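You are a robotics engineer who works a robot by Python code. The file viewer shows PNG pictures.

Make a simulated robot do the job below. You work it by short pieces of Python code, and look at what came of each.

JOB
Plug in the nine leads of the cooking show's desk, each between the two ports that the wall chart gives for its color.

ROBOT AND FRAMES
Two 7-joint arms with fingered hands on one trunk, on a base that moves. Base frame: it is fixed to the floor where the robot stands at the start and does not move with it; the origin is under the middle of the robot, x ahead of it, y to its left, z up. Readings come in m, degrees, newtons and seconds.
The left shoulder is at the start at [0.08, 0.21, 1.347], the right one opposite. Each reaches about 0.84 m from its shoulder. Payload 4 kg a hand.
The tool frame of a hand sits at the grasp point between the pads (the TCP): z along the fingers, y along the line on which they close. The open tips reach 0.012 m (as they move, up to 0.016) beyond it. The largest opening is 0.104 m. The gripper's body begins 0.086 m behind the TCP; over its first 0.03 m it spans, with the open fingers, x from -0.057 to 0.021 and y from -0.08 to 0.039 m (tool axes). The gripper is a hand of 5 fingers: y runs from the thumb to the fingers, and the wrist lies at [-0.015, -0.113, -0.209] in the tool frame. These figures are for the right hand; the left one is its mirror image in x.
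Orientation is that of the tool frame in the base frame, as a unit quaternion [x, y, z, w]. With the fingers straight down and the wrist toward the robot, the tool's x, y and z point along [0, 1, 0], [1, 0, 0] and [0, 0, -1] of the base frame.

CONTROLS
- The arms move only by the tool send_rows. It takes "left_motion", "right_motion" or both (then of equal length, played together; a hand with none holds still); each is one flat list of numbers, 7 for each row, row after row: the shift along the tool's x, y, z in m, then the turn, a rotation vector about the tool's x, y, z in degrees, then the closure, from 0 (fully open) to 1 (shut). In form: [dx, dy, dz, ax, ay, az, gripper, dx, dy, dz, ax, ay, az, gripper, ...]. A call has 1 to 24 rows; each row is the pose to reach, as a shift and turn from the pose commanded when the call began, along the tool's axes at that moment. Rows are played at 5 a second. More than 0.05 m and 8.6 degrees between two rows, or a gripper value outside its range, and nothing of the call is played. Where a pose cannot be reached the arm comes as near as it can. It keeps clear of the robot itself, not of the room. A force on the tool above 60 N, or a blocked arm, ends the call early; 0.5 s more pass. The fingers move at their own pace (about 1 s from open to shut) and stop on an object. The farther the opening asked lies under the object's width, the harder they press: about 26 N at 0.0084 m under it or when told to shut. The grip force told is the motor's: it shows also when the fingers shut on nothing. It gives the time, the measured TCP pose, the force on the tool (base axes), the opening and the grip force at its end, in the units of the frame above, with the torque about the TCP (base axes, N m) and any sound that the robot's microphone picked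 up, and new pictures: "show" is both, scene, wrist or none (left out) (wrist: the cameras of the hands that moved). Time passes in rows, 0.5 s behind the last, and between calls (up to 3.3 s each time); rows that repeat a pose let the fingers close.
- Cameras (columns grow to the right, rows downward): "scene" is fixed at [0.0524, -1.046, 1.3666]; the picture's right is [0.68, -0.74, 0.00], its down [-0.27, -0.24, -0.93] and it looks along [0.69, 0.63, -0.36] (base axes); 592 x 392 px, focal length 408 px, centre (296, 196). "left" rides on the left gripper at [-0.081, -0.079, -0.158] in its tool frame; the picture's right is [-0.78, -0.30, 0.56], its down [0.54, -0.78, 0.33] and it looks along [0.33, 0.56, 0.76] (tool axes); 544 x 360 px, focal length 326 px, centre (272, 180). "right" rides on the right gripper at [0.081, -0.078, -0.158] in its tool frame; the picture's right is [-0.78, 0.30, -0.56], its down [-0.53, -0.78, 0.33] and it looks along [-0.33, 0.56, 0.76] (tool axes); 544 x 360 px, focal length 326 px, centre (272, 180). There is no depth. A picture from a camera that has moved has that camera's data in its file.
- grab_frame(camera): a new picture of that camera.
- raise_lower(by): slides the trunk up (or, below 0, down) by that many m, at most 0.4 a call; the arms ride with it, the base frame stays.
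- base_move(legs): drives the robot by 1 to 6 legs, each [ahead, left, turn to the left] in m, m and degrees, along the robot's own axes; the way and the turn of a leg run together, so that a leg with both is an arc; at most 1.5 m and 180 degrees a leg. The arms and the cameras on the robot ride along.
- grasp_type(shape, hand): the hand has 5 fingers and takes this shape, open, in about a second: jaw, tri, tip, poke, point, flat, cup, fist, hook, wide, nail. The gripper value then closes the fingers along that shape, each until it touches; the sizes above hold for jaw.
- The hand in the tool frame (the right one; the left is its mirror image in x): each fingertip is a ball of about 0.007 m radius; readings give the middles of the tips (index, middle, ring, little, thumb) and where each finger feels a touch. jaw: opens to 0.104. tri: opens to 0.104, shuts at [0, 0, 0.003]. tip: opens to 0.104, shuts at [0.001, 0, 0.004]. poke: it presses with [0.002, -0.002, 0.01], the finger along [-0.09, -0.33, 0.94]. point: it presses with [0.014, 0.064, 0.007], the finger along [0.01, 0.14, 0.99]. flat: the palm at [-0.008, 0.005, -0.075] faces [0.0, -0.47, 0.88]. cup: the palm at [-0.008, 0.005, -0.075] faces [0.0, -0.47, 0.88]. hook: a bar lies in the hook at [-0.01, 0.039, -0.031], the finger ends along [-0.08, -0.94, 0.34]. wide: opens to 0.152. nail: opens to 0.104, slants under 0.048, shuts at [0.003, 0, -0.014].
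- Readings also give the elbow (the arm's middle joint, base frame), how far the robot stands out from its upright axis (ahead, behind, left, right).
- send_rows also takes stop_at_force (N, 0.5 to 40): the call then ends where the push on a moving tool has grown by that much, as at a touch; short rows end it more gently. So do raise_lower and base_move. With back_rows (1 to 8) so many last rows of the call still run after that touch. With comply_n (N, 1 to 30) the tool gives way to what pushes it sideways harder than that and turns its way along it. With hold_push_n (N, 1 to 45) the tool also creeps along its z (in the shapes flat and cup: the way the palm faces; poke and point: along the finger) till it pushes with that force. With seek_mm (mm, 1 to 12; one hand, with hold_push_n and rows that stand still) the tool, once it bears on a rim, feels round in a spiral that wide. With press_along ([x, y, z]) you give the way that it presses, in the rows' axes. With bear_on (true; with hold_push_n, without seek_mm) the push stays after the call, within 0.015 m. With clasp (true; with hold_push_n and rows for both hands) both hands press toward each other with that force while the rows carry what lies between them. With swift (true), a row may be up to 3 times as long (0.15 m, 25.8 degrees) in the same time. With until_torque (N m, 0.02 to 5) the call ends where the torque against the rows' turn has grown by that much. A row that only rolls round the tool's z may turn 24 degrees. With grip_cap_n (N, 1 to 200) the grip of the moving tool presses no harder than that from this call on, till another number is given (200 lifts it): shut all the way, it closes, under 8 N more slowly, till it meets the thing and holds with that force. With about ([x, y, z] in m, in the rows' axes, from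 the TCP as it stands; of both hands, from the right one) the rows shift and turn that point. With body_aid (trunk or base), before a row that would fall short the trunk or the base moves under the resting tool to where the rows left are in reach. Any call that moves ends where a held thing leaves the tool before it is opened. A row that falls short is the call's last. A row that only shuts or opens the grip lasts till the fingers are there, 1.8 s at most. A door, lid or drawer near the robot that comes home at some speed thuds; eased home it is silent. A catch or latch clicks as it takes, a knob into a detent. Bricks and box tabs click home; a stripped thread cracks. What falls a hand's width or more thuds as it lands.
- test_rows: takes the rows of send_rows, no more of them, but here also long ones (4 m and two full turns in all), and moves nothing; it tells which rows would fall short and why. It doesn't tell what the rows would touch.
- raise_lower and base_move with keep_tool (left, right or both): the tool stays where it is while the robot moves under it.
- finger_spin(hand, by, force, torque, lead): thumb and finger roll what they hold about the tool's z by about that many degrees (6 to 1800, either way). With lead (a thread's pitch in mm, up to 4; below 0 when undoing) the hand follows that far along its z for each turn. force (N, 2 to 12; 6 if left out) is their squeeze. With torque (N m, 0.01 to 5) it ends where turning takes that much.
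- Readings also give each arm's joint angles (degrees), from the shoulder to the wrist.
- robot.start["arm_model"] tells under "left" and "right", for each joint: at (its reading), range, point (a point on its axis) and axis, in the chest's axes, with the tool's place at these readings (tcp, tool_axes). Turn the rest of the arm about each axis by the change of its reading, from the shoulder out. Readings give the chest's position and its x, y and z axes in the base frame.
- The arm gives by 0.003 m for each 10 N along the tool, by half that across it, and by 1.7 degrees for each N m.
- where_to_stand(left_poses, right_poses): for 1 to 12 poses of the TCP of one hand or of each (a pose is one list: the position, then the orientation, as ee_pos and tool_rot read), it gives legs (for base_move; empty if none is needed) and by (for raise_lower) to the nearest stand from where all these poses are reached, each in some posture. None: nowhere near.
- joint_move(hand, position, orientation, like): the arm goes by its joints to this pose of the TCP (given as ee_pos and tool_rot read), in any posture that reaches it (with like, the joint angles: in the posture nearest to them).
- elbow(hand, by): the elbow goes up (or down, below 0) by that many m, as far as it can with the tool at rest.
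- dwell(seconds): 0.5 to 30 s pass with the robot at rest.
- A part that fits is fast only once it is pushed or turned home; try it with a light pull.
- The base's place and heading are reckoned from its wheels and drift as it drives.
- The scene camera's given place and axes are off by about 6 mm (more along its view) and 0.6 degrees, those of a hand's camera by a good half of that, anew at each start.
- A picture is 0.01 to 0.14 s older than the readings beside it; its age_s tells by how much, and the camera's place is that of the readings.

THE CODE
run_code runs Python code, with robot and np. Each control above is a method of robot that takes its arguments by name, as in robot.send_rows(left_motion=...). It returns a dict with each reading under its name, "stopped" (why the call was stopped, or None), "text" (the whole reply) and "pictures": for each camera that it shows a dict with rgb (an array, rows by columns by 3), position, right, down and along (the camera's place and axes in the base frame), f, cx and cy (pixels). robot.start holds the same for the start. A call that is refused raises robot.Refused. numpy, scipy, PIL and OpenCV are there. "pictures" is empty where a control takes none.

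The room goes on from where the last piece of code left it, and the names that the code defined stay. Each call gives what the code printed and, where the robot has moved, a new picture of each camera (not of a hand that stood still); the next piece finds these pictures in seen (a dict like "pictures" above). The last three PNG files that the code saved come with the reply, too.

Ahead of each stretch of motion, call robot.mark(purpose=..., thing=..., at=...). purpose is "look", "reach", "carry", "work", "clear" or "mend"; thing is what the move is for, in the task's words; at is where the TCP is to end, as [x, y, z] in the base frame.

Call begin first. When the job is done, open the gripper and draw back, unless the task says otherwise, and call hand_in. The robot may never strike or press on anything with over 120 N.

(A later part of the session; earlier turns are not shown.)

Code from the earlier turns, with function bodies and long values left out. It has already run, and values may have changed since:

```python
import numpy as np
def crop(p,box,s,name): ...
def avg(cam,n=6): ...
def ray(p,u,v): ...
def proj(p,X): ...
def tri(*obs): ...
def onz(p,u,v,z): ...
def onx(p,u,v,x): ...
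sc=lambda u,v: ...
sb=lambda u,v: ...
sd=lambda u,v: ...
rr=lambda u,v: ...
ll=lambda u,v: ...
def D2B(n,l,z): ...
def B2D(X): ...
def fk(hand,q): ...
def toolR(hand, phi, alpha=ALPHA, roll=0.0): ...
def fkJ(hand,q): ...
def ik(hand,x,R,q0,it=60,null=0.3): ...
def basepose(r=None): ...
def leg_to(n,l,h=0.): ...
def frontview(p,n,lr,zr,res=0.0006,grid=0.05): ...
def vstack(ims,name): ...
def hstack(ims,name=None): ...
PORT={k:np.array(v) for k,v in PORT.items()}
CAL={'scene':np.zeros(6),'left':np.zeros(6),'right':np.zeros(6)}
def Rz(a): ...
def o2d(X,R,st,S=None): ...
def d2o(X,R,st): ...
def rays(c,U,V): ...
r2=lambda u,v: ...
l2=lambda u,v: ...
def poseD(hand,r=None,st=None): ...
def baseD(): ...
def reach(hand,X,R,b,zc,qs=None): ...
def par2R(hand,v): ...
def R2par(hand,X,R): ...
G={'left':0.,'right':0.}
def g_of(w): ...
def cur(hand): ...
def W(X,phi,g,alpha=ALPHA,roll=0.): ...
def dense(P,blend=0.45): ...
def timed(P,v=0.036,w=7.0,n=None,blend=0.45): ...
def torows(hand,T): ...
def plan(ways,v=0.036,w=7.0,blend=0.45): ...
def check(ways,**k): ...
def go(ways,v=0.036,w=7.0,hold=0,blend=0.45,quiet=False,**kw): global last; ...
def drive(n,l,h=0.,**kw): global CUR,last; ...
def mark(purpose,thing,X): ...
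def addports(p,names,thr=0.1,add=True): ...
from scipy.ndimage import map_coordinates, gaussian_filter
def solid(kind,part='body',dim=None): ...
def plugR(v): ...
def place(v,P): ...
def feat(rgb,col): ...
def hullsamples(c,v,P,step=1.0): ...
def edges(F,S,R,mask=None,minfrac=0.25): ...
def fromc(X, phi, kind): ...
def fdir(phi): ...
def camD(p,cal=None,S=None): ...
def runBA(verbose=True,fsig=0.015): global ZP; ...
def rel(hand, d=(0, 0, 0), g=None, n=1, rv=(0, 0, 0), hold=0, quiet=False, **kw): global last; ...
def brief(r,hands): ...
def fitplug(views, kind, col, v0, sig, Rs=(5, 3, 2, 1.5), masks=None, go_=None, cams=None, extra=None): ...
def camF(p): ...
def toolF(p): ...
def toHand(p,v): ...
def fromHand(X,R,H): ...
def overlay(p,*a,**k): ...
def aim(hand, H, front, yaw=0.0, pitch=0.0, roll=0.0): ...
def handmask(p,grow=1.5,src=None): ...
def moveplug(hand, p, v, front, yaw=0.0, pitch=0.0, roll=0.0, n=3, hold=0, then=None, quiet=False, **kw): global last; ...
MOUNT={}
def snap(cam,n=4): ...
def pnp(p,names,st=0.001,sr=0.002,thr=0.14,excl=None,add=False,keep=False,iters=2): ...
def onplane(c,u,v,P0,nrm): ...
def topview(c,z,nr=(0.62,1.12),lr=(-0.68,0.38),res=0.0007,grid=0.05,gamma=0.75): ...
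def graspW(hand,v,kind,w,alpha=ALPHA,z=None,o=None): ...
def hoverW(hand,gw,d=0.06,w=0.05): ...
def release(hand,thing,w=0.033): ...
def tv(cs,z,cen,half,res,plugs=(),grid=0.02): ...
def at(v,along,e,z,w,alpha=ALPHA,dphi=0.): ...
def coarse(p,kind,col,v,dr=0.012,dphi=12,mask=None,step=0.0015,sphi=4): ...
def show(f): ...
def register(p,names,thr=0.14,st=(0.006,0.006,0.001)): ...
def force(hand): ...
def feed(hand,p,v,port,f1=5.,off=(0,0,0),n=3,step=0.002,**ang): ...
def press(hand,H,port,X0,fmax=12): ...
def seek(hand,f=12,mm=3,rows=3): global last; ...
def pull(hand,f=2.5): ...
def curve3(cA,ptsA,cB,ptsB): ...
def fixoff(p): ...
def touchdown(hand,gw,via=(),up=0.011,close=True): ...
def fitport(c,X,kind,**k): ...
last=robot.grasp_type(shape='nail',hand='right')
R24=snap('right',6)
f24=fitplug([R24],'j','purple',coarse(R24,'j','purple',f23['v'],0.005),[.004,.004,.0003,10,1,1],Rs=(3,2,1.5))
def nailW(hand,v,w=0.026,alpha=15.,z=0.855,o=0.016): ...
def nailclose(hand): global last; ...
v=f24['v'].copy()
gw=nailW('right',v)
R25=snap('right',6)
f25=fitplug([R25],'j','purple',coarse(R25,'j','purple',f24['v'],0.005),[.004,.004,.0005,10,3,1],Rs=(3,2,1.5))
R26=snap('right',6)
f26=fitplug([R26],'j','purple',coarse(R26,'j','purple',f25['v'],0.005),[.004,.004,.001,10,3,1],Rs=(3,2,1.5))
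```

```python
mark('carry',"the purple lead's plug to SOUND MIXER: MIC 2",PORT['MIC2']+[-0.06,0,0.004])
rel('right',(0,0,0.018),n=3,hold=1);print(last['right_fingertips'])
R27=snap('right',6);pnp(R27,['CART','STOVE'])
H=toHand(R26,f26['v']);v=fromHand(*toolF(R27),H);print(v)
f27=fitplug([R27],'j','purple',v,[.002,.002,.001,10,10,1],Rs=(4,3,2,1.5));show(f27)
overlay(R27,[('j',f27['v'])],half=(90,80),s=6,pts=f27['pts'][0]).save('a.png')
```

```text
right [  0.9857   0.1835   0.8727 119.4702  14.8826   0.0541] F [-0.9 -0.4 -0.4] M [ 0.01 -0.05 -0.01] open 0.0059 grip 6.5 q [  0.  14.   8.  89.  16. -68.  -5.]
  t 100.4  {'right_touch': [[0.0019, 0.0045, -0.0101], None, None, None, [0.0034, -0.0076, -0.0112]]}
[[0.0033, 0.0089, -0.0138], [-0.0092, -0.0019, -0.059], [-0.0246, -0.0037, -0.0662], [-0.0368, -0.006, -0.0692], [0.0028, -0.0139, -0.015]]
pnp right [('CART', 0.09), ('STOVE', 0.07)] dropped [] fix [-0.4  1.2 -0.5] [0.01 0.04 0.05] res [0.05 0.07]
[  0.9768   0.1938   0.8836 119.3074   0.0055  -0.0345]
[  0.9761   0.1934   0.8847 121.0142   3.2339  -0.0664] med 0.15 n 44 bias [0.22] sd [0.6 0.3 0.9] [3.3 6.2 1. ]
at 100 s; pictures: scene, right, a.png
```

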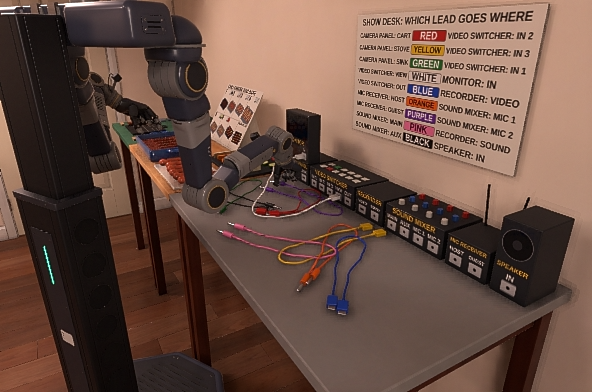

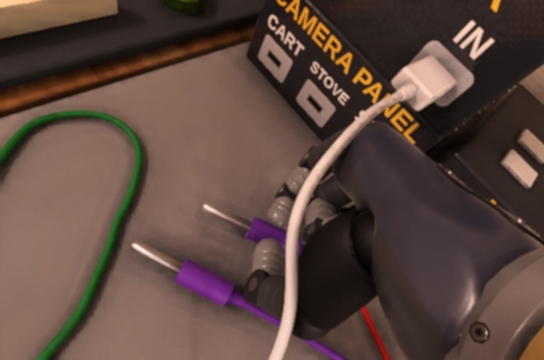

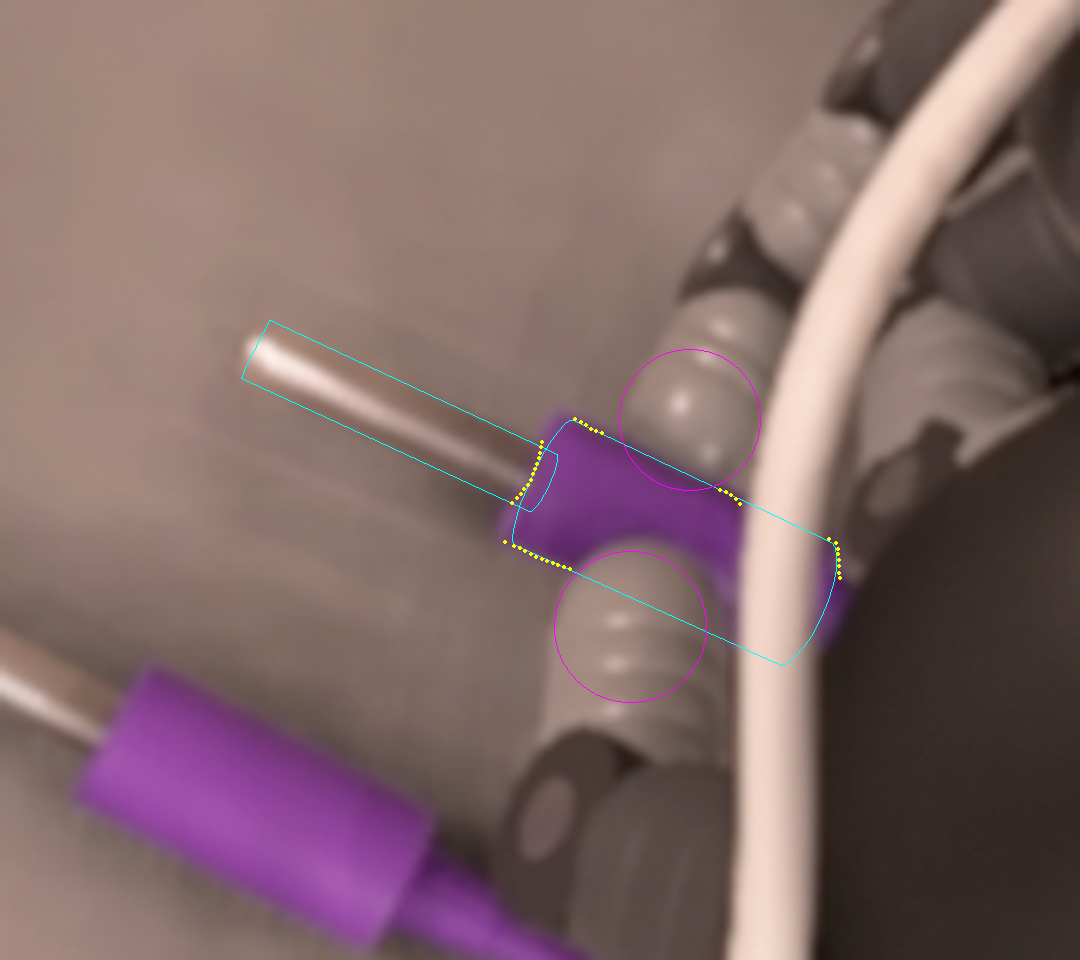

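```python
c0=cur('right')
go({'right':[W([0.982,0.15,0.880],112,1,15),W([0.98,0.085,0.89],100,1,15),W([0.985,0.035,0.955],55,1,15)]},v=0.022,w=5.5,grip_cap_n=14);print(last['right_fingertips'])
R28=snap('right',6);S28=snap('scene',6)
v=fromHand(*toolF(R28),H);print(v)
f28=fitplug([R28],'j','purple',v,[.002,.002,.001,10,10,1],Rs=(4,3,2,1.5));show(f28)
hstack([overlay(R28,[('j',f28['v'])],half=(70,60),s=6,pts=f28['pts'][0]),overlay(S28,[('j',f28['v'])],half=(25,25),s=14)],'a.png')
```

```text
right [ 0.9828  0.0354  0.9548 55.0134 14.8943  0.2606] F [ 0.  -0.1  0.8] M [-0.    0.01 -0.02] open 0.0056 grip 14.0 q [ -2.   8.   9. 113. -25. -88.  56.]
  t 103.9  {'right_touch': [[0.002, 0.0039, -0.0096], None, None, None, [0.0018, -0.008, -0.0111]]}
[[0.0043, 0.0095, -0.013], [-0.009, -0.0021, -0.0577], [-0.0243, -0.0039, -0.0649], [-0.0368, -0.006, -0.0692], [0.0028, -0.0139, -0.015]]
[ 0.9868  0.047   0.9659 54.7834  0.1174  0.0609]
[ 0.988   0.0468  0.964  49.6466 -6.7749  0.0831] med 0.15 n 63 bias [0.29] sd [0.3 0.5 1. ] [1.6 2.8 1. ]
at 104 s; pictures: scene, right, a.png
```

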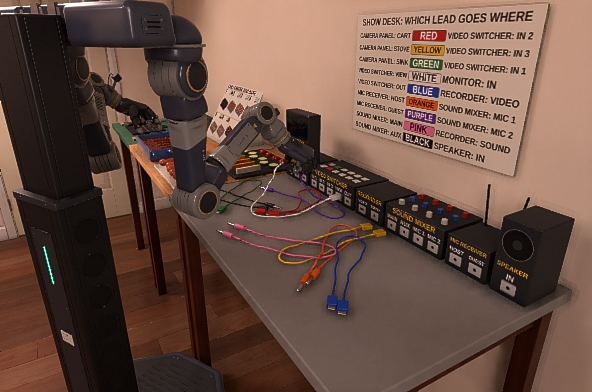

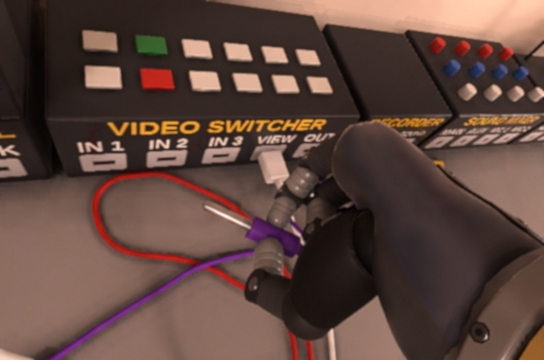

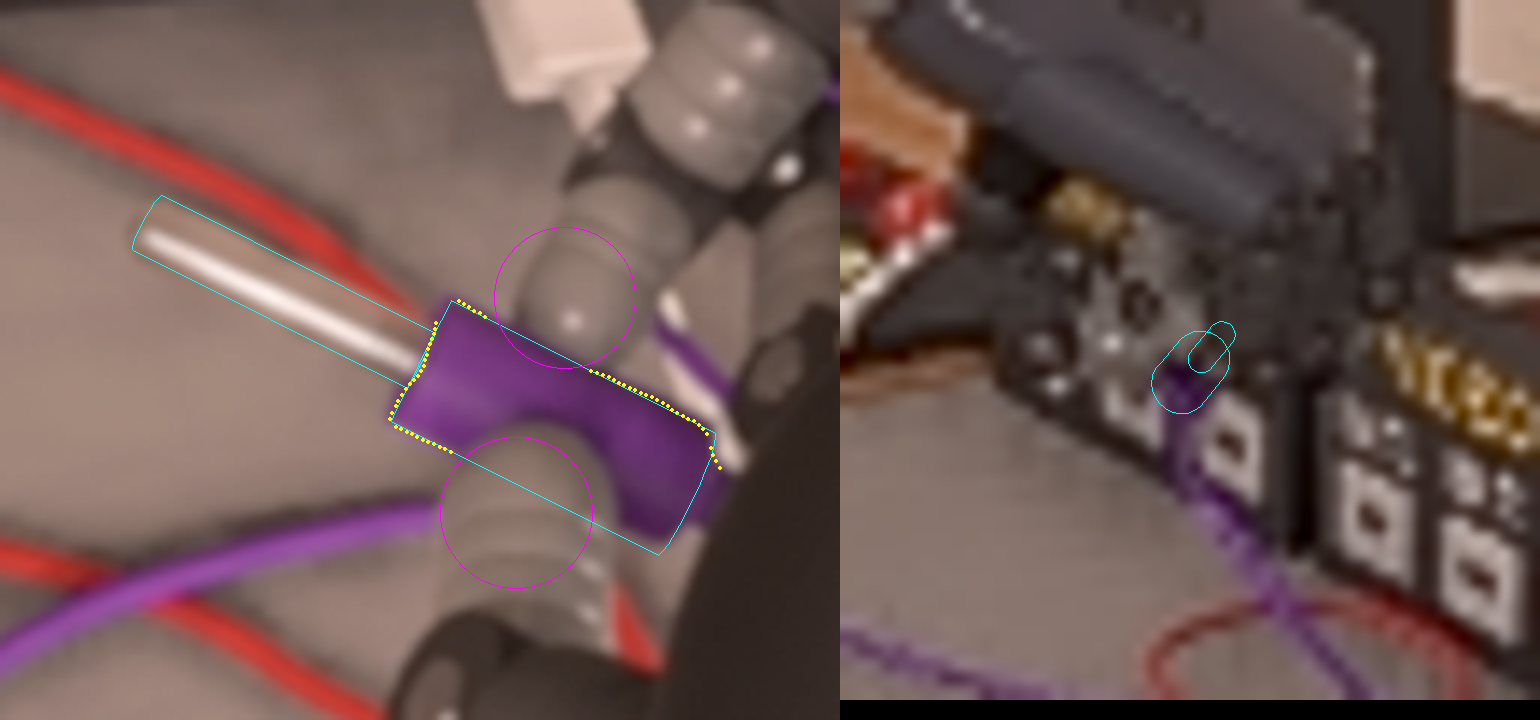

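```python
drive(0.47,-0.05,0);brief(last,['right','left'])
R29=snap('right',6);S29=snap('scene',6);L29=snap('left',4)
register(R29,['SOUND','MAIN','AUX','MIC1','MIC2','HOST','GUEST'])
v=fromHand(*toolF(R29),H);print('pred',v)
hstack([overlay(R29,[('j',v)],half=(70,50),s=7),overlay(S29,[('j',v)],half=(25,25),s=14)],'a.png')
topview(camD(S29),0.866).save('b.png')
```

```text
base [ 0.4674 -0.0484 -0.0576] None
right [ 0.9286 -0.359   0.955  25.1263 14.9936  0.2486] F [-0.1  0.1  0.3] M [ 0.04  0.01 -0.01] open 0.0049 grip 14.3 q [ -2.   8.   9. 113. -25. -88.  56.]
left [  0.8926   0.2573   1.0431 -90.1014  35.0348   0.1333] F [-0.6 -0.1 -0.1] M [-0.01 -0.01  0.01] open 0.073 grip 0.1 q [  27.   25.   22.  106.   46. -115.  -10.]
  t 106.2  {'right_touch': [[0.0025, 0.0038, -0.0111], None, None, None, [0.0033, -0.009, -0.0103]]}
pnp right [('AUX', 0.07), ('MIC1', 0.08), ('MIC2', 0.07), ('HOST', 0.08), ('GUEST', 0.09)] dropped [('SOUND', None), ('MAIN', None)] fix [-0.9 -0.5  0.2] [-0.02 -0.02 -0.05] res [0.02 0.05 0.04 0.01 0.04]
pnp right [('AUX', 0.07), ('MIC1', 0.08), ('MIC2', 0.07), ('HOST', 0.08), ('GUEST', 0.09)] dropped [('SOUND', None), ('MAIN', None)] fix [ 0.  -0.   0.2] [-0.01 -0.01 -0.  ] res [0.03 0.05 0.05 0.02 0.03]
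pred [ 0.9375 -0.355   0.966  24.8625  0.1196  0.1127]
at 106 s; pictures: scene, right, left, a.png, b.png
```

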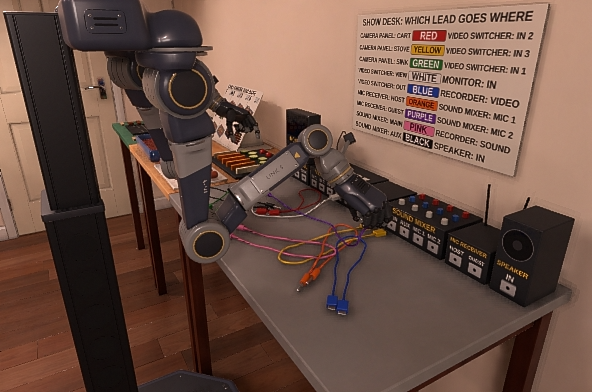

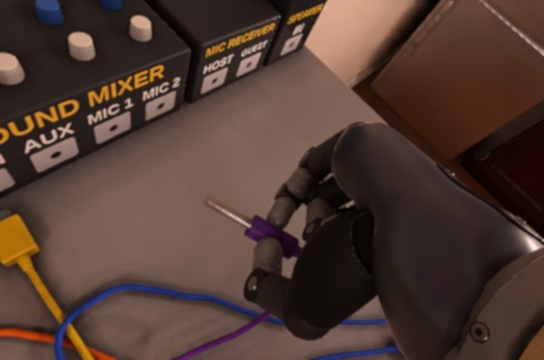

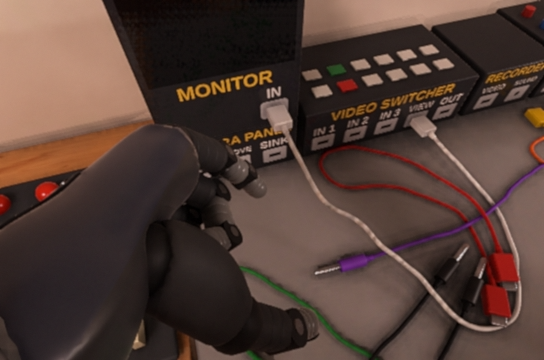

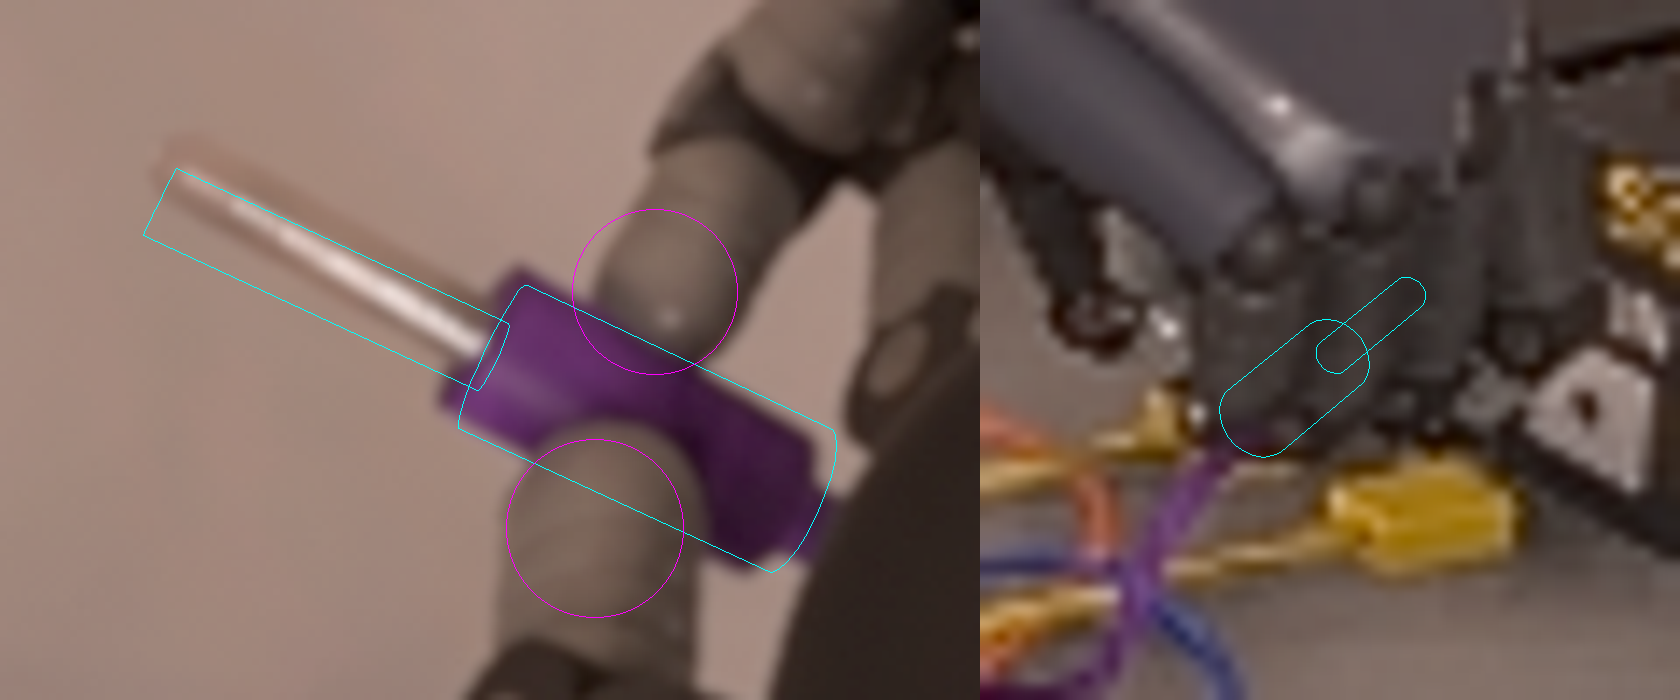

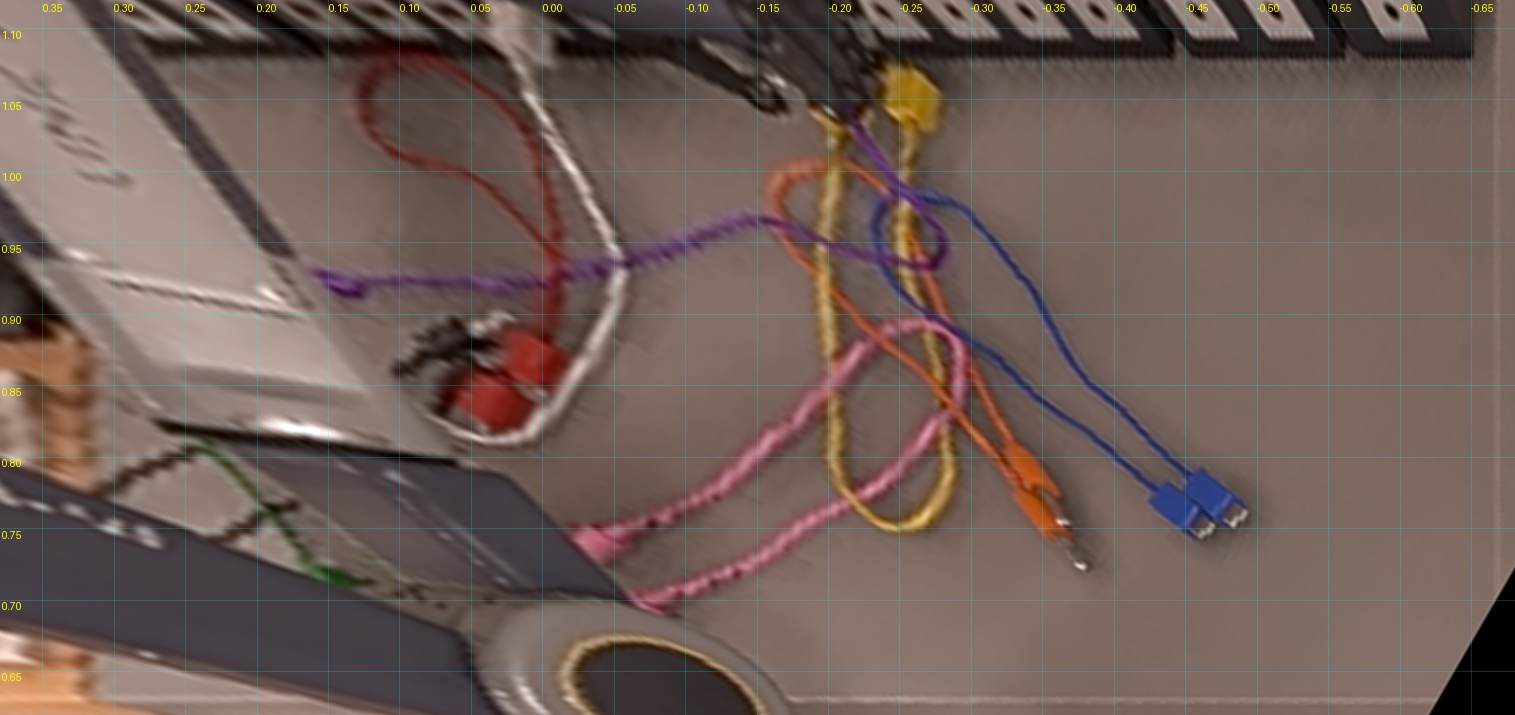

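```python
def camAt(hand,v):
    R=par2R(hand,v);d=CAL[hand];Rc=R@MOUNT[hand][1];X=v[:3]+R@MOUNT[hand][0]+Rc@d[:3]
    return dict(position=X,right=Rc[:,0],down=Rc[:,1],along=Rc[:,2],f=326.5,cx=272,cy=180)
ql=np.array(last['left_joint angles']);b=baseD();zc=last['chest position'][2]
for cand in [W([0.96,0.25,0.99],-125,0.7,35),W([0.96,0.25,0.99],-135,0.7,35),W([0.96,0.25,1.0],-130,0.7,25),W([0.96,0.25,1.0],-130,0.7,35,-15),W([0.96,0.25,1.0],-130,0.7,35,15),W([0.95,0.2,1.02],-140,0.7,30,15)]:
    c=camAt('left',cand);q,e,m,el=reach('left',cand[:3],par2R('left',cand),b,zc,ql)
    print(cand[:6],c['position'],[np.round(proj(c,PORT[k]-[0.02,0,0])).tolist() for k in ['OUT','SOUND','MIC2','GUEST','SPK']],'depth',round((PORT['MIC2']-c['position'])@c['along'],2),np.round(q),round(e,3),round(m))
```

```text
[   0.96    0.25    0.99 -125.     35.      0.  ] [0.9119 0.3108 1.1668] [[353.0, 67.0], [394.0, 27.0], [445.0, -23.0], [466.0, -44.0], [479.0, -57.0]] depth 0.62 [ 56.  51. -47.  62.  84. -95. -31.] 0.0 20
[   0.96    0.25    0.99 -135.     35.      0.  ] [0.9232 0.3182 1.1668] [[312.0, 61.0], [344.0, 19.0], [383.0, -33.0], [399.0, -55.0], [408.0, -68.0]] depth 0.65 [ 53.  58. -53.  53.  92. -97. -40.] 0.0 18
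[   0.96    0.25    1.   -130.     25.      0.  ] [0.8974 0.2909 1.1779] [[347.0, 47.0], [384.0, -5.0], [433.0, -72.0], [455.0, -102.0], [468.0, -120.0]] depth 0.58 [ 58.  53. -51.  69.  83. -93. -34.] 0.0 22
[   0.96    0.25    1.   -130.     35.    -15.  ] [0.9544 0.2837 1.19  ] [[334.0, 9.0], [377.0, -45.0], [435.0, -116.0], [461.0, -148.0], [476.0, -167.0]] depth 0.54 [ 51.  64. -60.  55.  90. -98. -25.] 0.0 17
[   0.96    0.25    1.   -130.     35.     15.  ] [0.8843 0.3425 1.1515] [[336.0, 123.0], [367.0, 90.0], [403.0, 49.0], [419.0, 33.0], [427.0, 23.0]] depth 0.72 [ 57.  49. -43.  59.  93. -96. -46.] 0.0 19
[   0.95    0.2     1.02 -140.     30.     15.  ] [0.8794 0.2945 1.1727] [[292.0, 144.0], [319.0, 101.0], [350.0, 52.0], [363.0, 31.0], [370.0, 20.0]] depth 0.72 [ 57.  50. -52.  68.  97. -94. -44.] 0.0 21
at 106 s; pictures: none, as the robot has not moved
```

```python
obsL=W([0.96,0.25,1.0],-118,0.7,35,20);c=camAt('left',obsL)
print(c['position'],[np.round(proj(c,PORT[k]-[0.02,0,0])).tolist() for k in ['OUT','SOUND','MIC2','GUEST','SPK']],reach('left',obsL[:3],par2R('left',obsL),b,zc,ql))
f29=fitplug([R29],'j','purple',v,[.002,.002,.001,10,2,1],Rs=(5,3,2,1.5));show(f29)
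H=toHand(R29,f29['v'])
def aim(hand,H,front,yaw=0.,pitch=0.,roll=0.,keeproll=None):
    if keeproll is not None:
        roll=0.
        for i in range(3): roll+=keeproll-R2par(hand,np.zeros(3),plugR([0,0,0,yaw,pitch,roll])@H[1].T)[5]
    R=plugR([0,0,0,yaw,pitch,roll])@H[1].T;X=np.array(front)-R@H[0];return np.append(R2par(hand,X,R),G[hand])
pre=aim('right',H,PORT['MIC2']-[0.046,0,0],keeproll=0);print(pre)
ways={'right':[pre+[-0.035,0,0.012,2,0,0,0],pre],'left':[obsL]}
check(ways)
mark('carry',"the purple lead's plug to SOUND MIXER: MIC 2",pre)
go(ways,v=0.022,w=5,hold=1)
R30=snap('right',8);L30=snap('left',8);S30=snap('scene',8)
pnp(R30,['MIC1','MIC2','HOST','GUEST']);pnp(L30,['OUT','VIDEO','SOUND','MAIN','AUX','MIC1','MIC2'],thr=0.16)
v=fromHand(*toolF(R30),H);print('pred',v)
overlay(R30,[('j',v)],half=(80,55),s=8,ports=['MIC2'],gamma=0.6).save('a.png')
hstack([overlay(L30,[('j',v)],half=(25,25),s=16,ports=['MIC2','MIC1'],gamma=0.5),overlay(S30,[('j',v)],half=(25,25),s=16,ports=['MIC2'],gamma=0.5)],'b.png')
```

```text
[0.8554 0.3307 1.1407] [[385.0, 144.0], [425.0, 113.0], [475.0, 75.0], [496.0, 59.0], [508.0, 49.0]] (array([ 56.8661,  36.1332, -27.6906,  70.3149,  82.287 , -93.62  , -41.4352]), np.float64(2.1159666440902136e-16), np.float64(21.380020550288577), array([0.6265, 0.3031, 1.0293]))
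[ 0.9387 -0.3557  0.9658 18.3498 -0.4093  0.1087] med 0.16 n 61 bias [-0.07] sd [0.2 0.5 1. ] [1.2 1.9 1. ]
[ 1.0277 -0.4126  0.8731  6.8009 15.3148  0.      1.    ]
7 rows: every row is in reach
left fingertips at the last pose, as now bent (base frame): [[1.032, -0.061, 1.012], [1.018, 0.006, 1.03], [1.029, 0.02, 1.026], [1.038, 0.03, 1.025], [0.973, -0.002, 0.983]]
right fingertips at the last pose, as now bent (base frame): [[0.872, -0.689, 0.887], [0.85, -0.674, 0.927], [0.833, -0.669, 0.929], [0.821, -0.665, 0.931], [0.875, -0.667, 0.889]]
right [ 1.0266 -0.4133  0.8723  7.0482 15.1545 -0.3758] F [ 0.1  0.2 -0.9] M [0.01 0.02 0.01] open 0.0049 grip 14.3 q [ -0.  24.  11.  76. -37. -76.  79.]
left [   0.9582    0.2498    0.9997 -118.1772   35.0402   20.1843] F [-0.3  0.4 -0.3] M [-0.    0.01 -0.01] open 0.0311 grip 0.0 q [  28.   34.   20.   73.   58. -110.  -47.]
  t 109.3  {'right_touch': [[0.002, 0.0038, -0.0107], None, None, None, [0.002, -0.0091, -0.0101]]}
pnp right [('MIC2', 0.12), ('HOST', 0.11), ('GUEST', 0.09)] dropped [('MIC1', 0.15)] fix [ 0.7 -1.2 -1.5] [ 0.07 -0.02  0.02] res [0.03 0.14 0.23]
pnp left [('VIDEO', 0.09), ('SOUND', 0.09), ('MAIN', 0.1), ('AUX', 0.07), ('MIC1', 0.11), ('MIC2', 0.11)] dropped [('OUT', 0.51)] fix [-0.1 -1.3  0. ] [0.08 0.01 0.09] res [0.18 0.09 0.09 0.05 0.28 0.15]
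pred [ 1.0403 -0.4113  0.8822  0.2956 -0.0986 -0.2608]
at 110 s; pictures: scene, right, left, a.png, b.png
```

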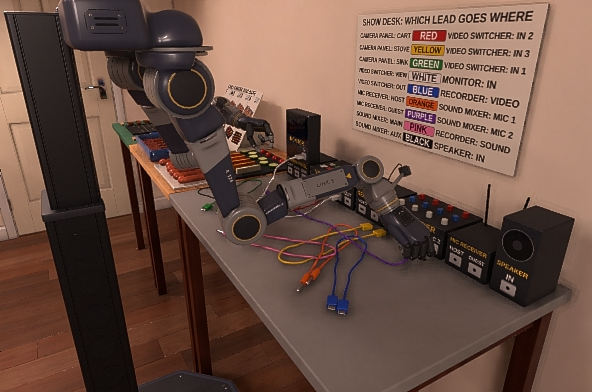

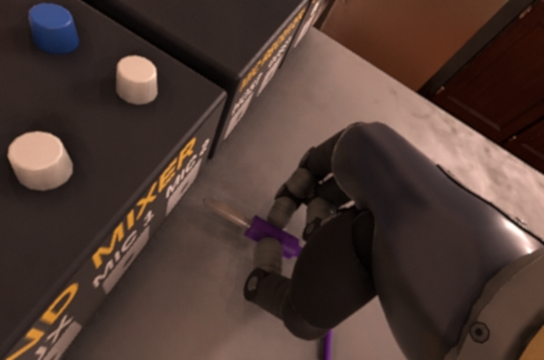

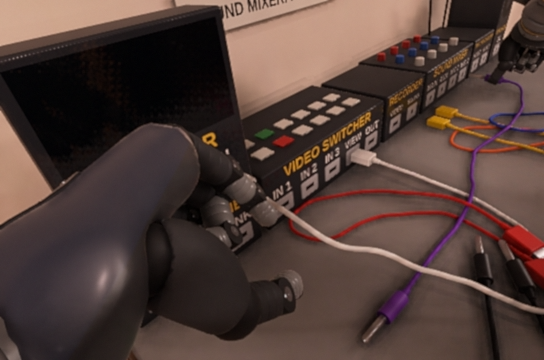

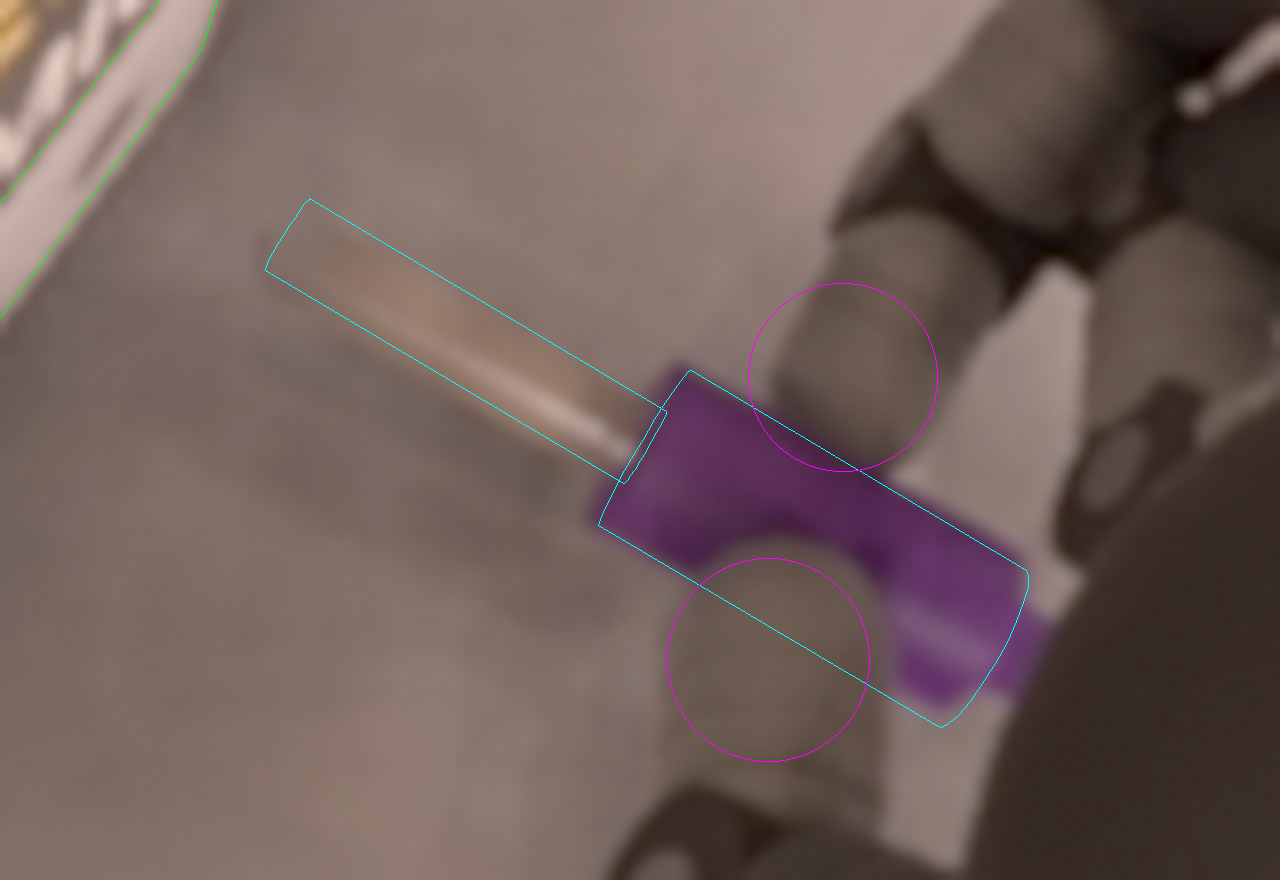

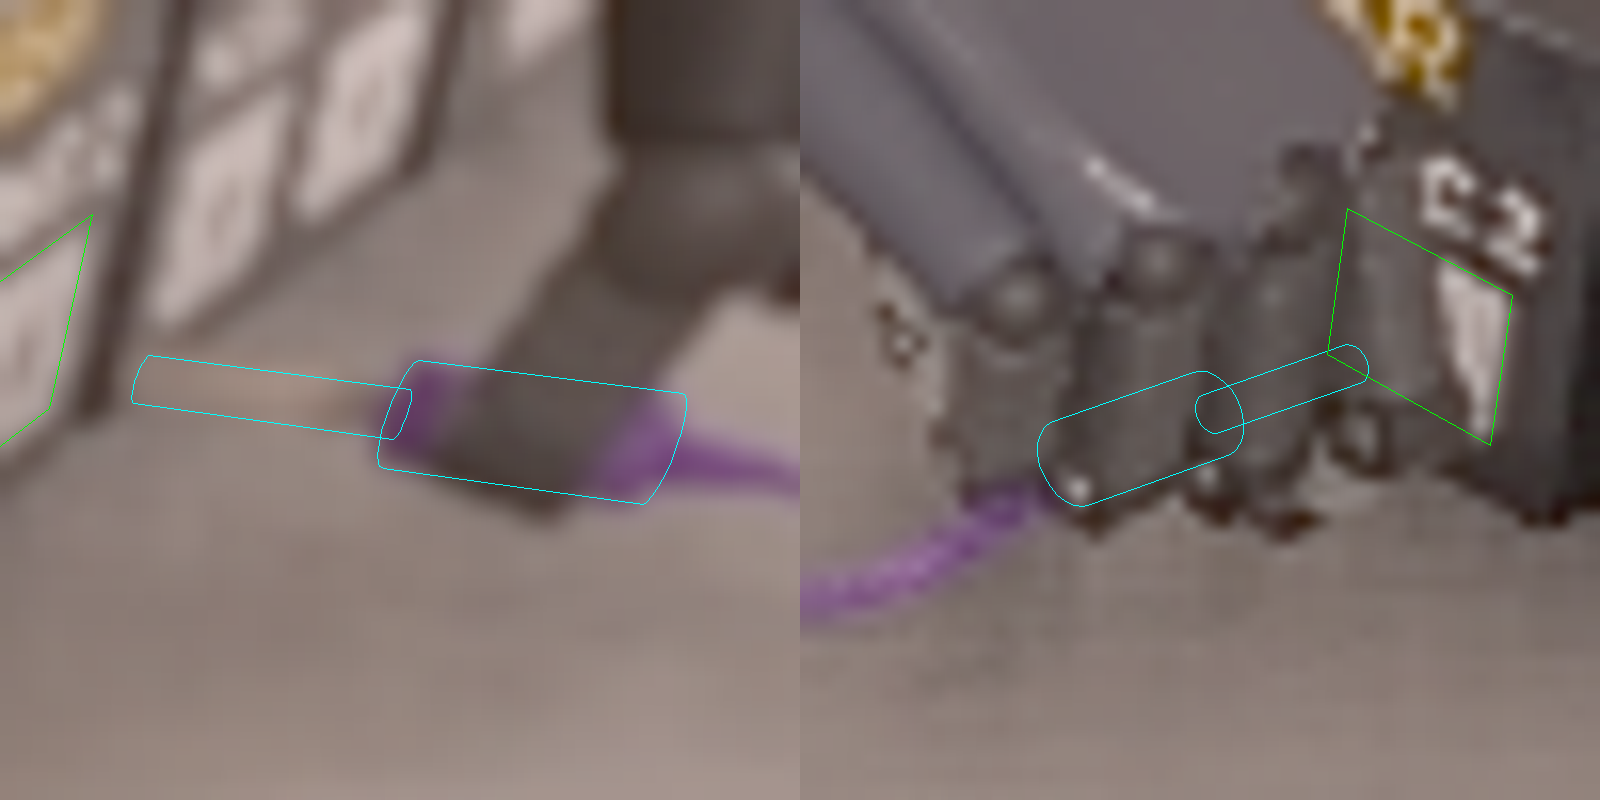

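```python
def avgf(cam,n):
    return np.mean([robot.grab_frame(camera=cam)['pictures'][cam]['rgb'].astype(float) for i in range(n)],0)
def enh(p,w,center,half,s,plugs=(),ports=(),img=None,pc=(2,98)):
    I=(p['rgb'].astype(float) if img is None else img)@np.array(w,float);uv=proj(camF(p),center);hx,hy=half
    x0,y0=int(uv[0]-hx),int(uv[1]-hy);sub=I[max(y0,0):y0+2*hy,max(x0,0):x0+2*hx];a,b_=np.percentile(sub,pc)
    q=dict(p);q['rgb']=np.repeat((np.clip((I-a)/(b_-a),0,1)*255).astype(np.uint8)[...,None],3,2)
    return overlay(q,plugs,center=center,half=half,s=s,ports=ports,gamma=1,tips=False)
IL=avgf('left',16);IR=avgf('right',12)
cen=place(v,np.array([0.005,0,0]))
vstack([hstack([enh(L30,w,cen,(32,14),12,[('j',v)],img=IL,pc=pc) for w,pc in ws]) for ws in [[([.33,.33,.33],(30,90)),([1,0,-1.2],(20,100))],[([0,-1,1.1],(5,99.5)),([1,-1.2,0],(20,99))]]]+[hstack([enh(R30,w,cen,(64,36),6,[('j',v)],img=IR,pc=pc) for w,pc in [([.33,.33,.33],(20,90)),([1,0,-1.2],(20,100))]])],'a.png')
```

```text
at 110 s; pictures: a.png
```

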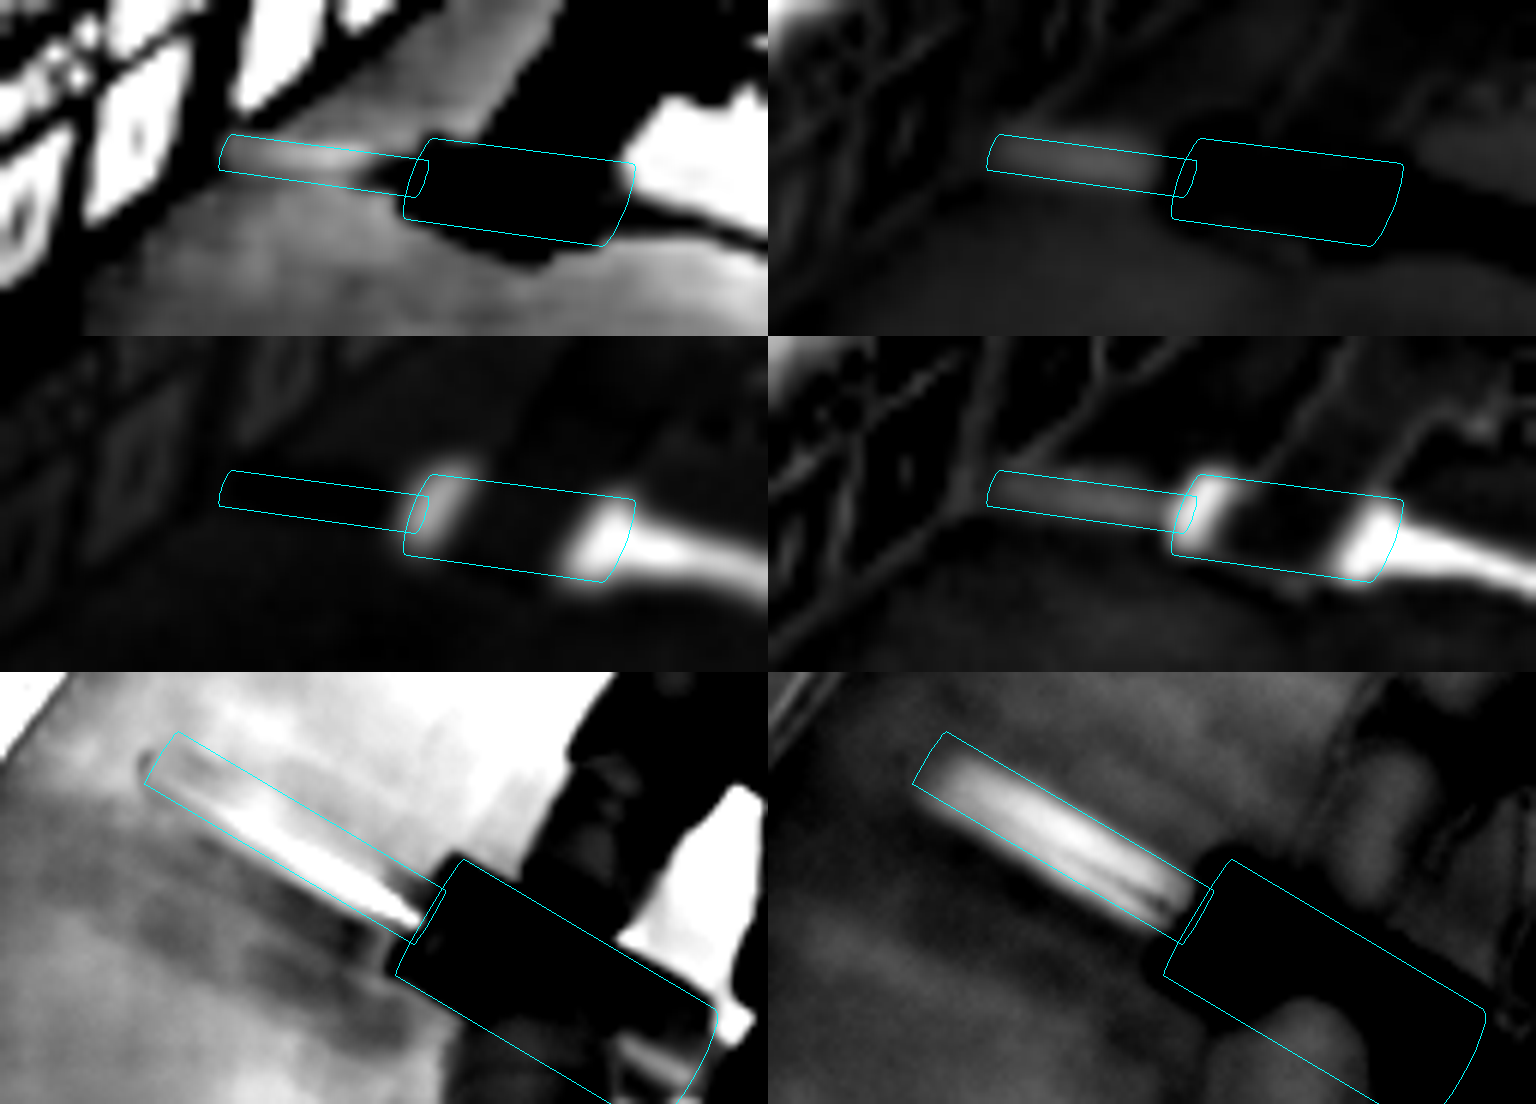

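```python
def centers(c,F,v,xs,rad,R=3.,mask=None):
    out=[]
    for x in xs:
        X=place(v,np.array([x,0,0]));a=proj(c,X);d=proj(c,place(v,np.array([x+0.002,0,0])))-a;d/=np.linalg.norm(d);nr=np.array([-d[1],d[0]])
        rp=np.linalg.norm(proj(c,X+rad*np.cross(plugR(v)[:,0],ray(c,*a)[1])/np.linalg.norm(np.cross(plugR(v)[:,0],ray(c,*a)[1])))-a)
        s=np.arange(-R,R+.01,0.1);sm=lambda o:sum(map_coordinates(F,[a[1]+nr[1]*(s+o)+d[1]*k-.5,a[0]+nr[0]*(s+o)+d[0]*k-.5],order=3,prefilter=False,mode='nearest') for k in(-1,0,1))
        h=1.0;g=sm(rp-h)-sm(rp+h)+sm(-rp+h)-sm(-rp-h);i=g.argmax();pt=a+nr*s[i]
        if 0<i<len(s)-1 and g[i]>0 and (mask is None or not mask[int(np.clip(pt[1],0,mask.shape[0]-1)),int(np.clip(pt[0],0,mask.shape[1]-1))]): out.append((x,pt,nr,g[i]))
    if out:
        m=np.median([o[3] for o in out]);out=[o for o in out if o[3]>0.4*m]
    return out
PINW=[1,0,-1.2]
def fitjack(views,col,v0,sig,src=None,imgs=None,body=(0,),pinw=None,relief=()):
    v=np.array(v0,float);src=src or views[0];imgs=imgs or [p['rgb'] for p in views]
    Ms=[handmask(p,1.5 if p is src else 0.3,src) for p in views];cs=[camF(p) for p in views]
    Fp=[gaussian_filter(I.astype(float)@np.array((pinw or {}).get(j,PINW),float),0.4) for j,I in enumerate(imgs)]
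    for R in (4,2):
        C=[(c,centers(c,F,v,np.arange(0.007,0.0261,0.003),0.003,R if j==0 else R*0.6,M)) for j,(c,F,M) in enumerate(zip(cs,Fp,Ms))]
        C+=[(cs[j],centers(cs[j],feat(imgs[j],col),v,[-0.032,-0.035,-0.038],0.003,R*0.6,Ms[j])) for j in relief]
        def extra(w):
            r=np.array([(proj(c,place(w,np.array([x,0,0])))-pt)@nr for c,L in C for x,pt,nr,_ in L]);return 1.3*np.sign(r)*0.5*np.sqrt(np.log1p((r/0.5)**2))
        f=fitplug([views[j] for j in body],'j',col,v0,sig,Rs=(4,2.5,1.5),masks=[Ms[j] for j in body],extra=extra);v=f['v']
    f['cpts']=[np.array([o[1] for cc,L in C if cc is c for o in L]).reshape(-1,2) for c in cs];f['cres']=np.round(extra(v)/1.3,1)
    f['tip']=place(v,np.array([0.030,0,0]));return f
f30=fitjack([R30,L30],'purple',v,[.002,.002,.002,8,8,.01],imgs=[IR,IL],relief=(1,));show(f30);print(f30['cres'],'tip-port',(f30['tip']-PORT['MIC2'])*1e3)
hstack([overlay(R30,[('j',f30['v'])],half=(70,50),s=6,pts=np.concatenate([f30['pts'][0],f30['cpts'][0]]),gamma=0.6),overlay(L30,[('j',f30['v'])],half=(28,20),s=15,pts=f30['cpts'][1],gamma=0.5,ports=['MIC2'])],'a.png')
```

```text
[ 1.0403 -0.4107  0.8829  3.5388  2.8295 -0.2608] med 0.26 n 70 bias [0.11] sd [0.2 0.2 0.3] [0.5 0.7 0. ]
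[-0.   0.1  0.1 -0.1 -0.2 -0.1  0.1 -0.1 -0.1 -0.1 -0.1  0.   0.2  0.  -0.   0.1  0.1] tip-port [-14.7789   1.2459   0.2079]
at 110 s; pictures: a.png
```

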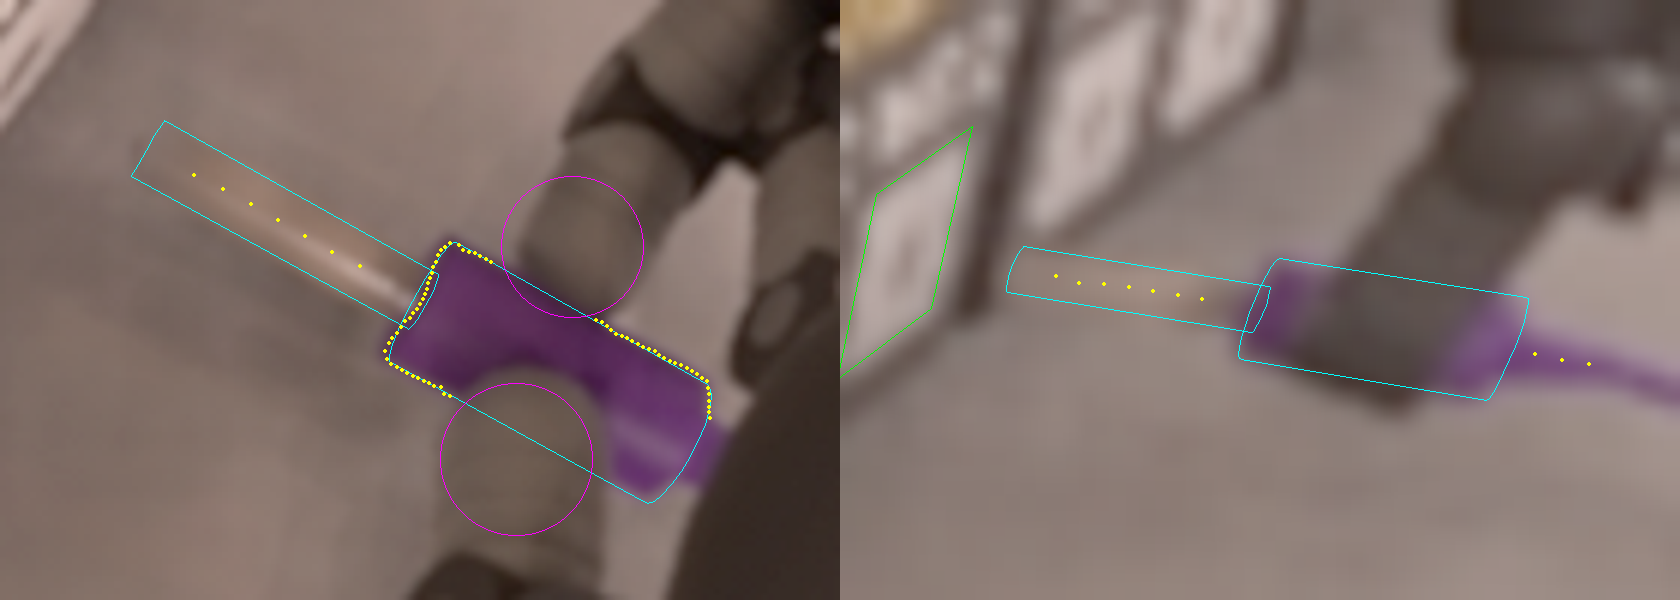

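```python
mark('work',"the purple lead's plug into SOUND MIXER: MIC 2",aim('right',toHand(R30,f30['v']),PORT['MIC2']))
H,dep,X0=feed('right',R30,f30['v'],'MIC2',f1=4,n=3,step=0.0025,roll=f30['v'][5])
R31=snap('right',8);L31=snap('left',8);R31['fix']=R30['fix'];L31['fix']=L30['fix']
v=fromHand(*toolF(R31),H);print('pred',v)
hstack([overlay(R31,[('j',v)],half=(70,50),s=6,gamma=0.6,ports=['MIC2']),overlay(L31,[('j',v)],half=(28,20),s=15,gamma=0.5,ports=['MIC2'])],'a.png')
```

```text
right [ 1.0525 -0.4117  0.8743  3.3355 12.3452  0.2394] F [-1.2  0.9 -1.7] M [ 0.03 -0.02 -0.04] open 0.0044 grip 14.3 q [ -1.  32.  11.  66. -40. -79.  82.]
  t 113.1 stopped in row 11 (right hand): the force on the tool changed by as much as was asked; the commanded pose now lies on the row's line, as far along as the tool got {'right_touch': [[0.0016, 0.0038, -0.0098], None, None, None, [0.0007, -0.0076, -0.0099]]}
   front [ 1.0655 -0.4102  0.8839 -0.2273 -0.0395 -0.0124] tip depth mm 10.1
pred [ 1.0655 -0.4109  0.8843 -0.2008 -0.0681 -0.0258]
at 113 s; pictures: scene, right, a.png
```

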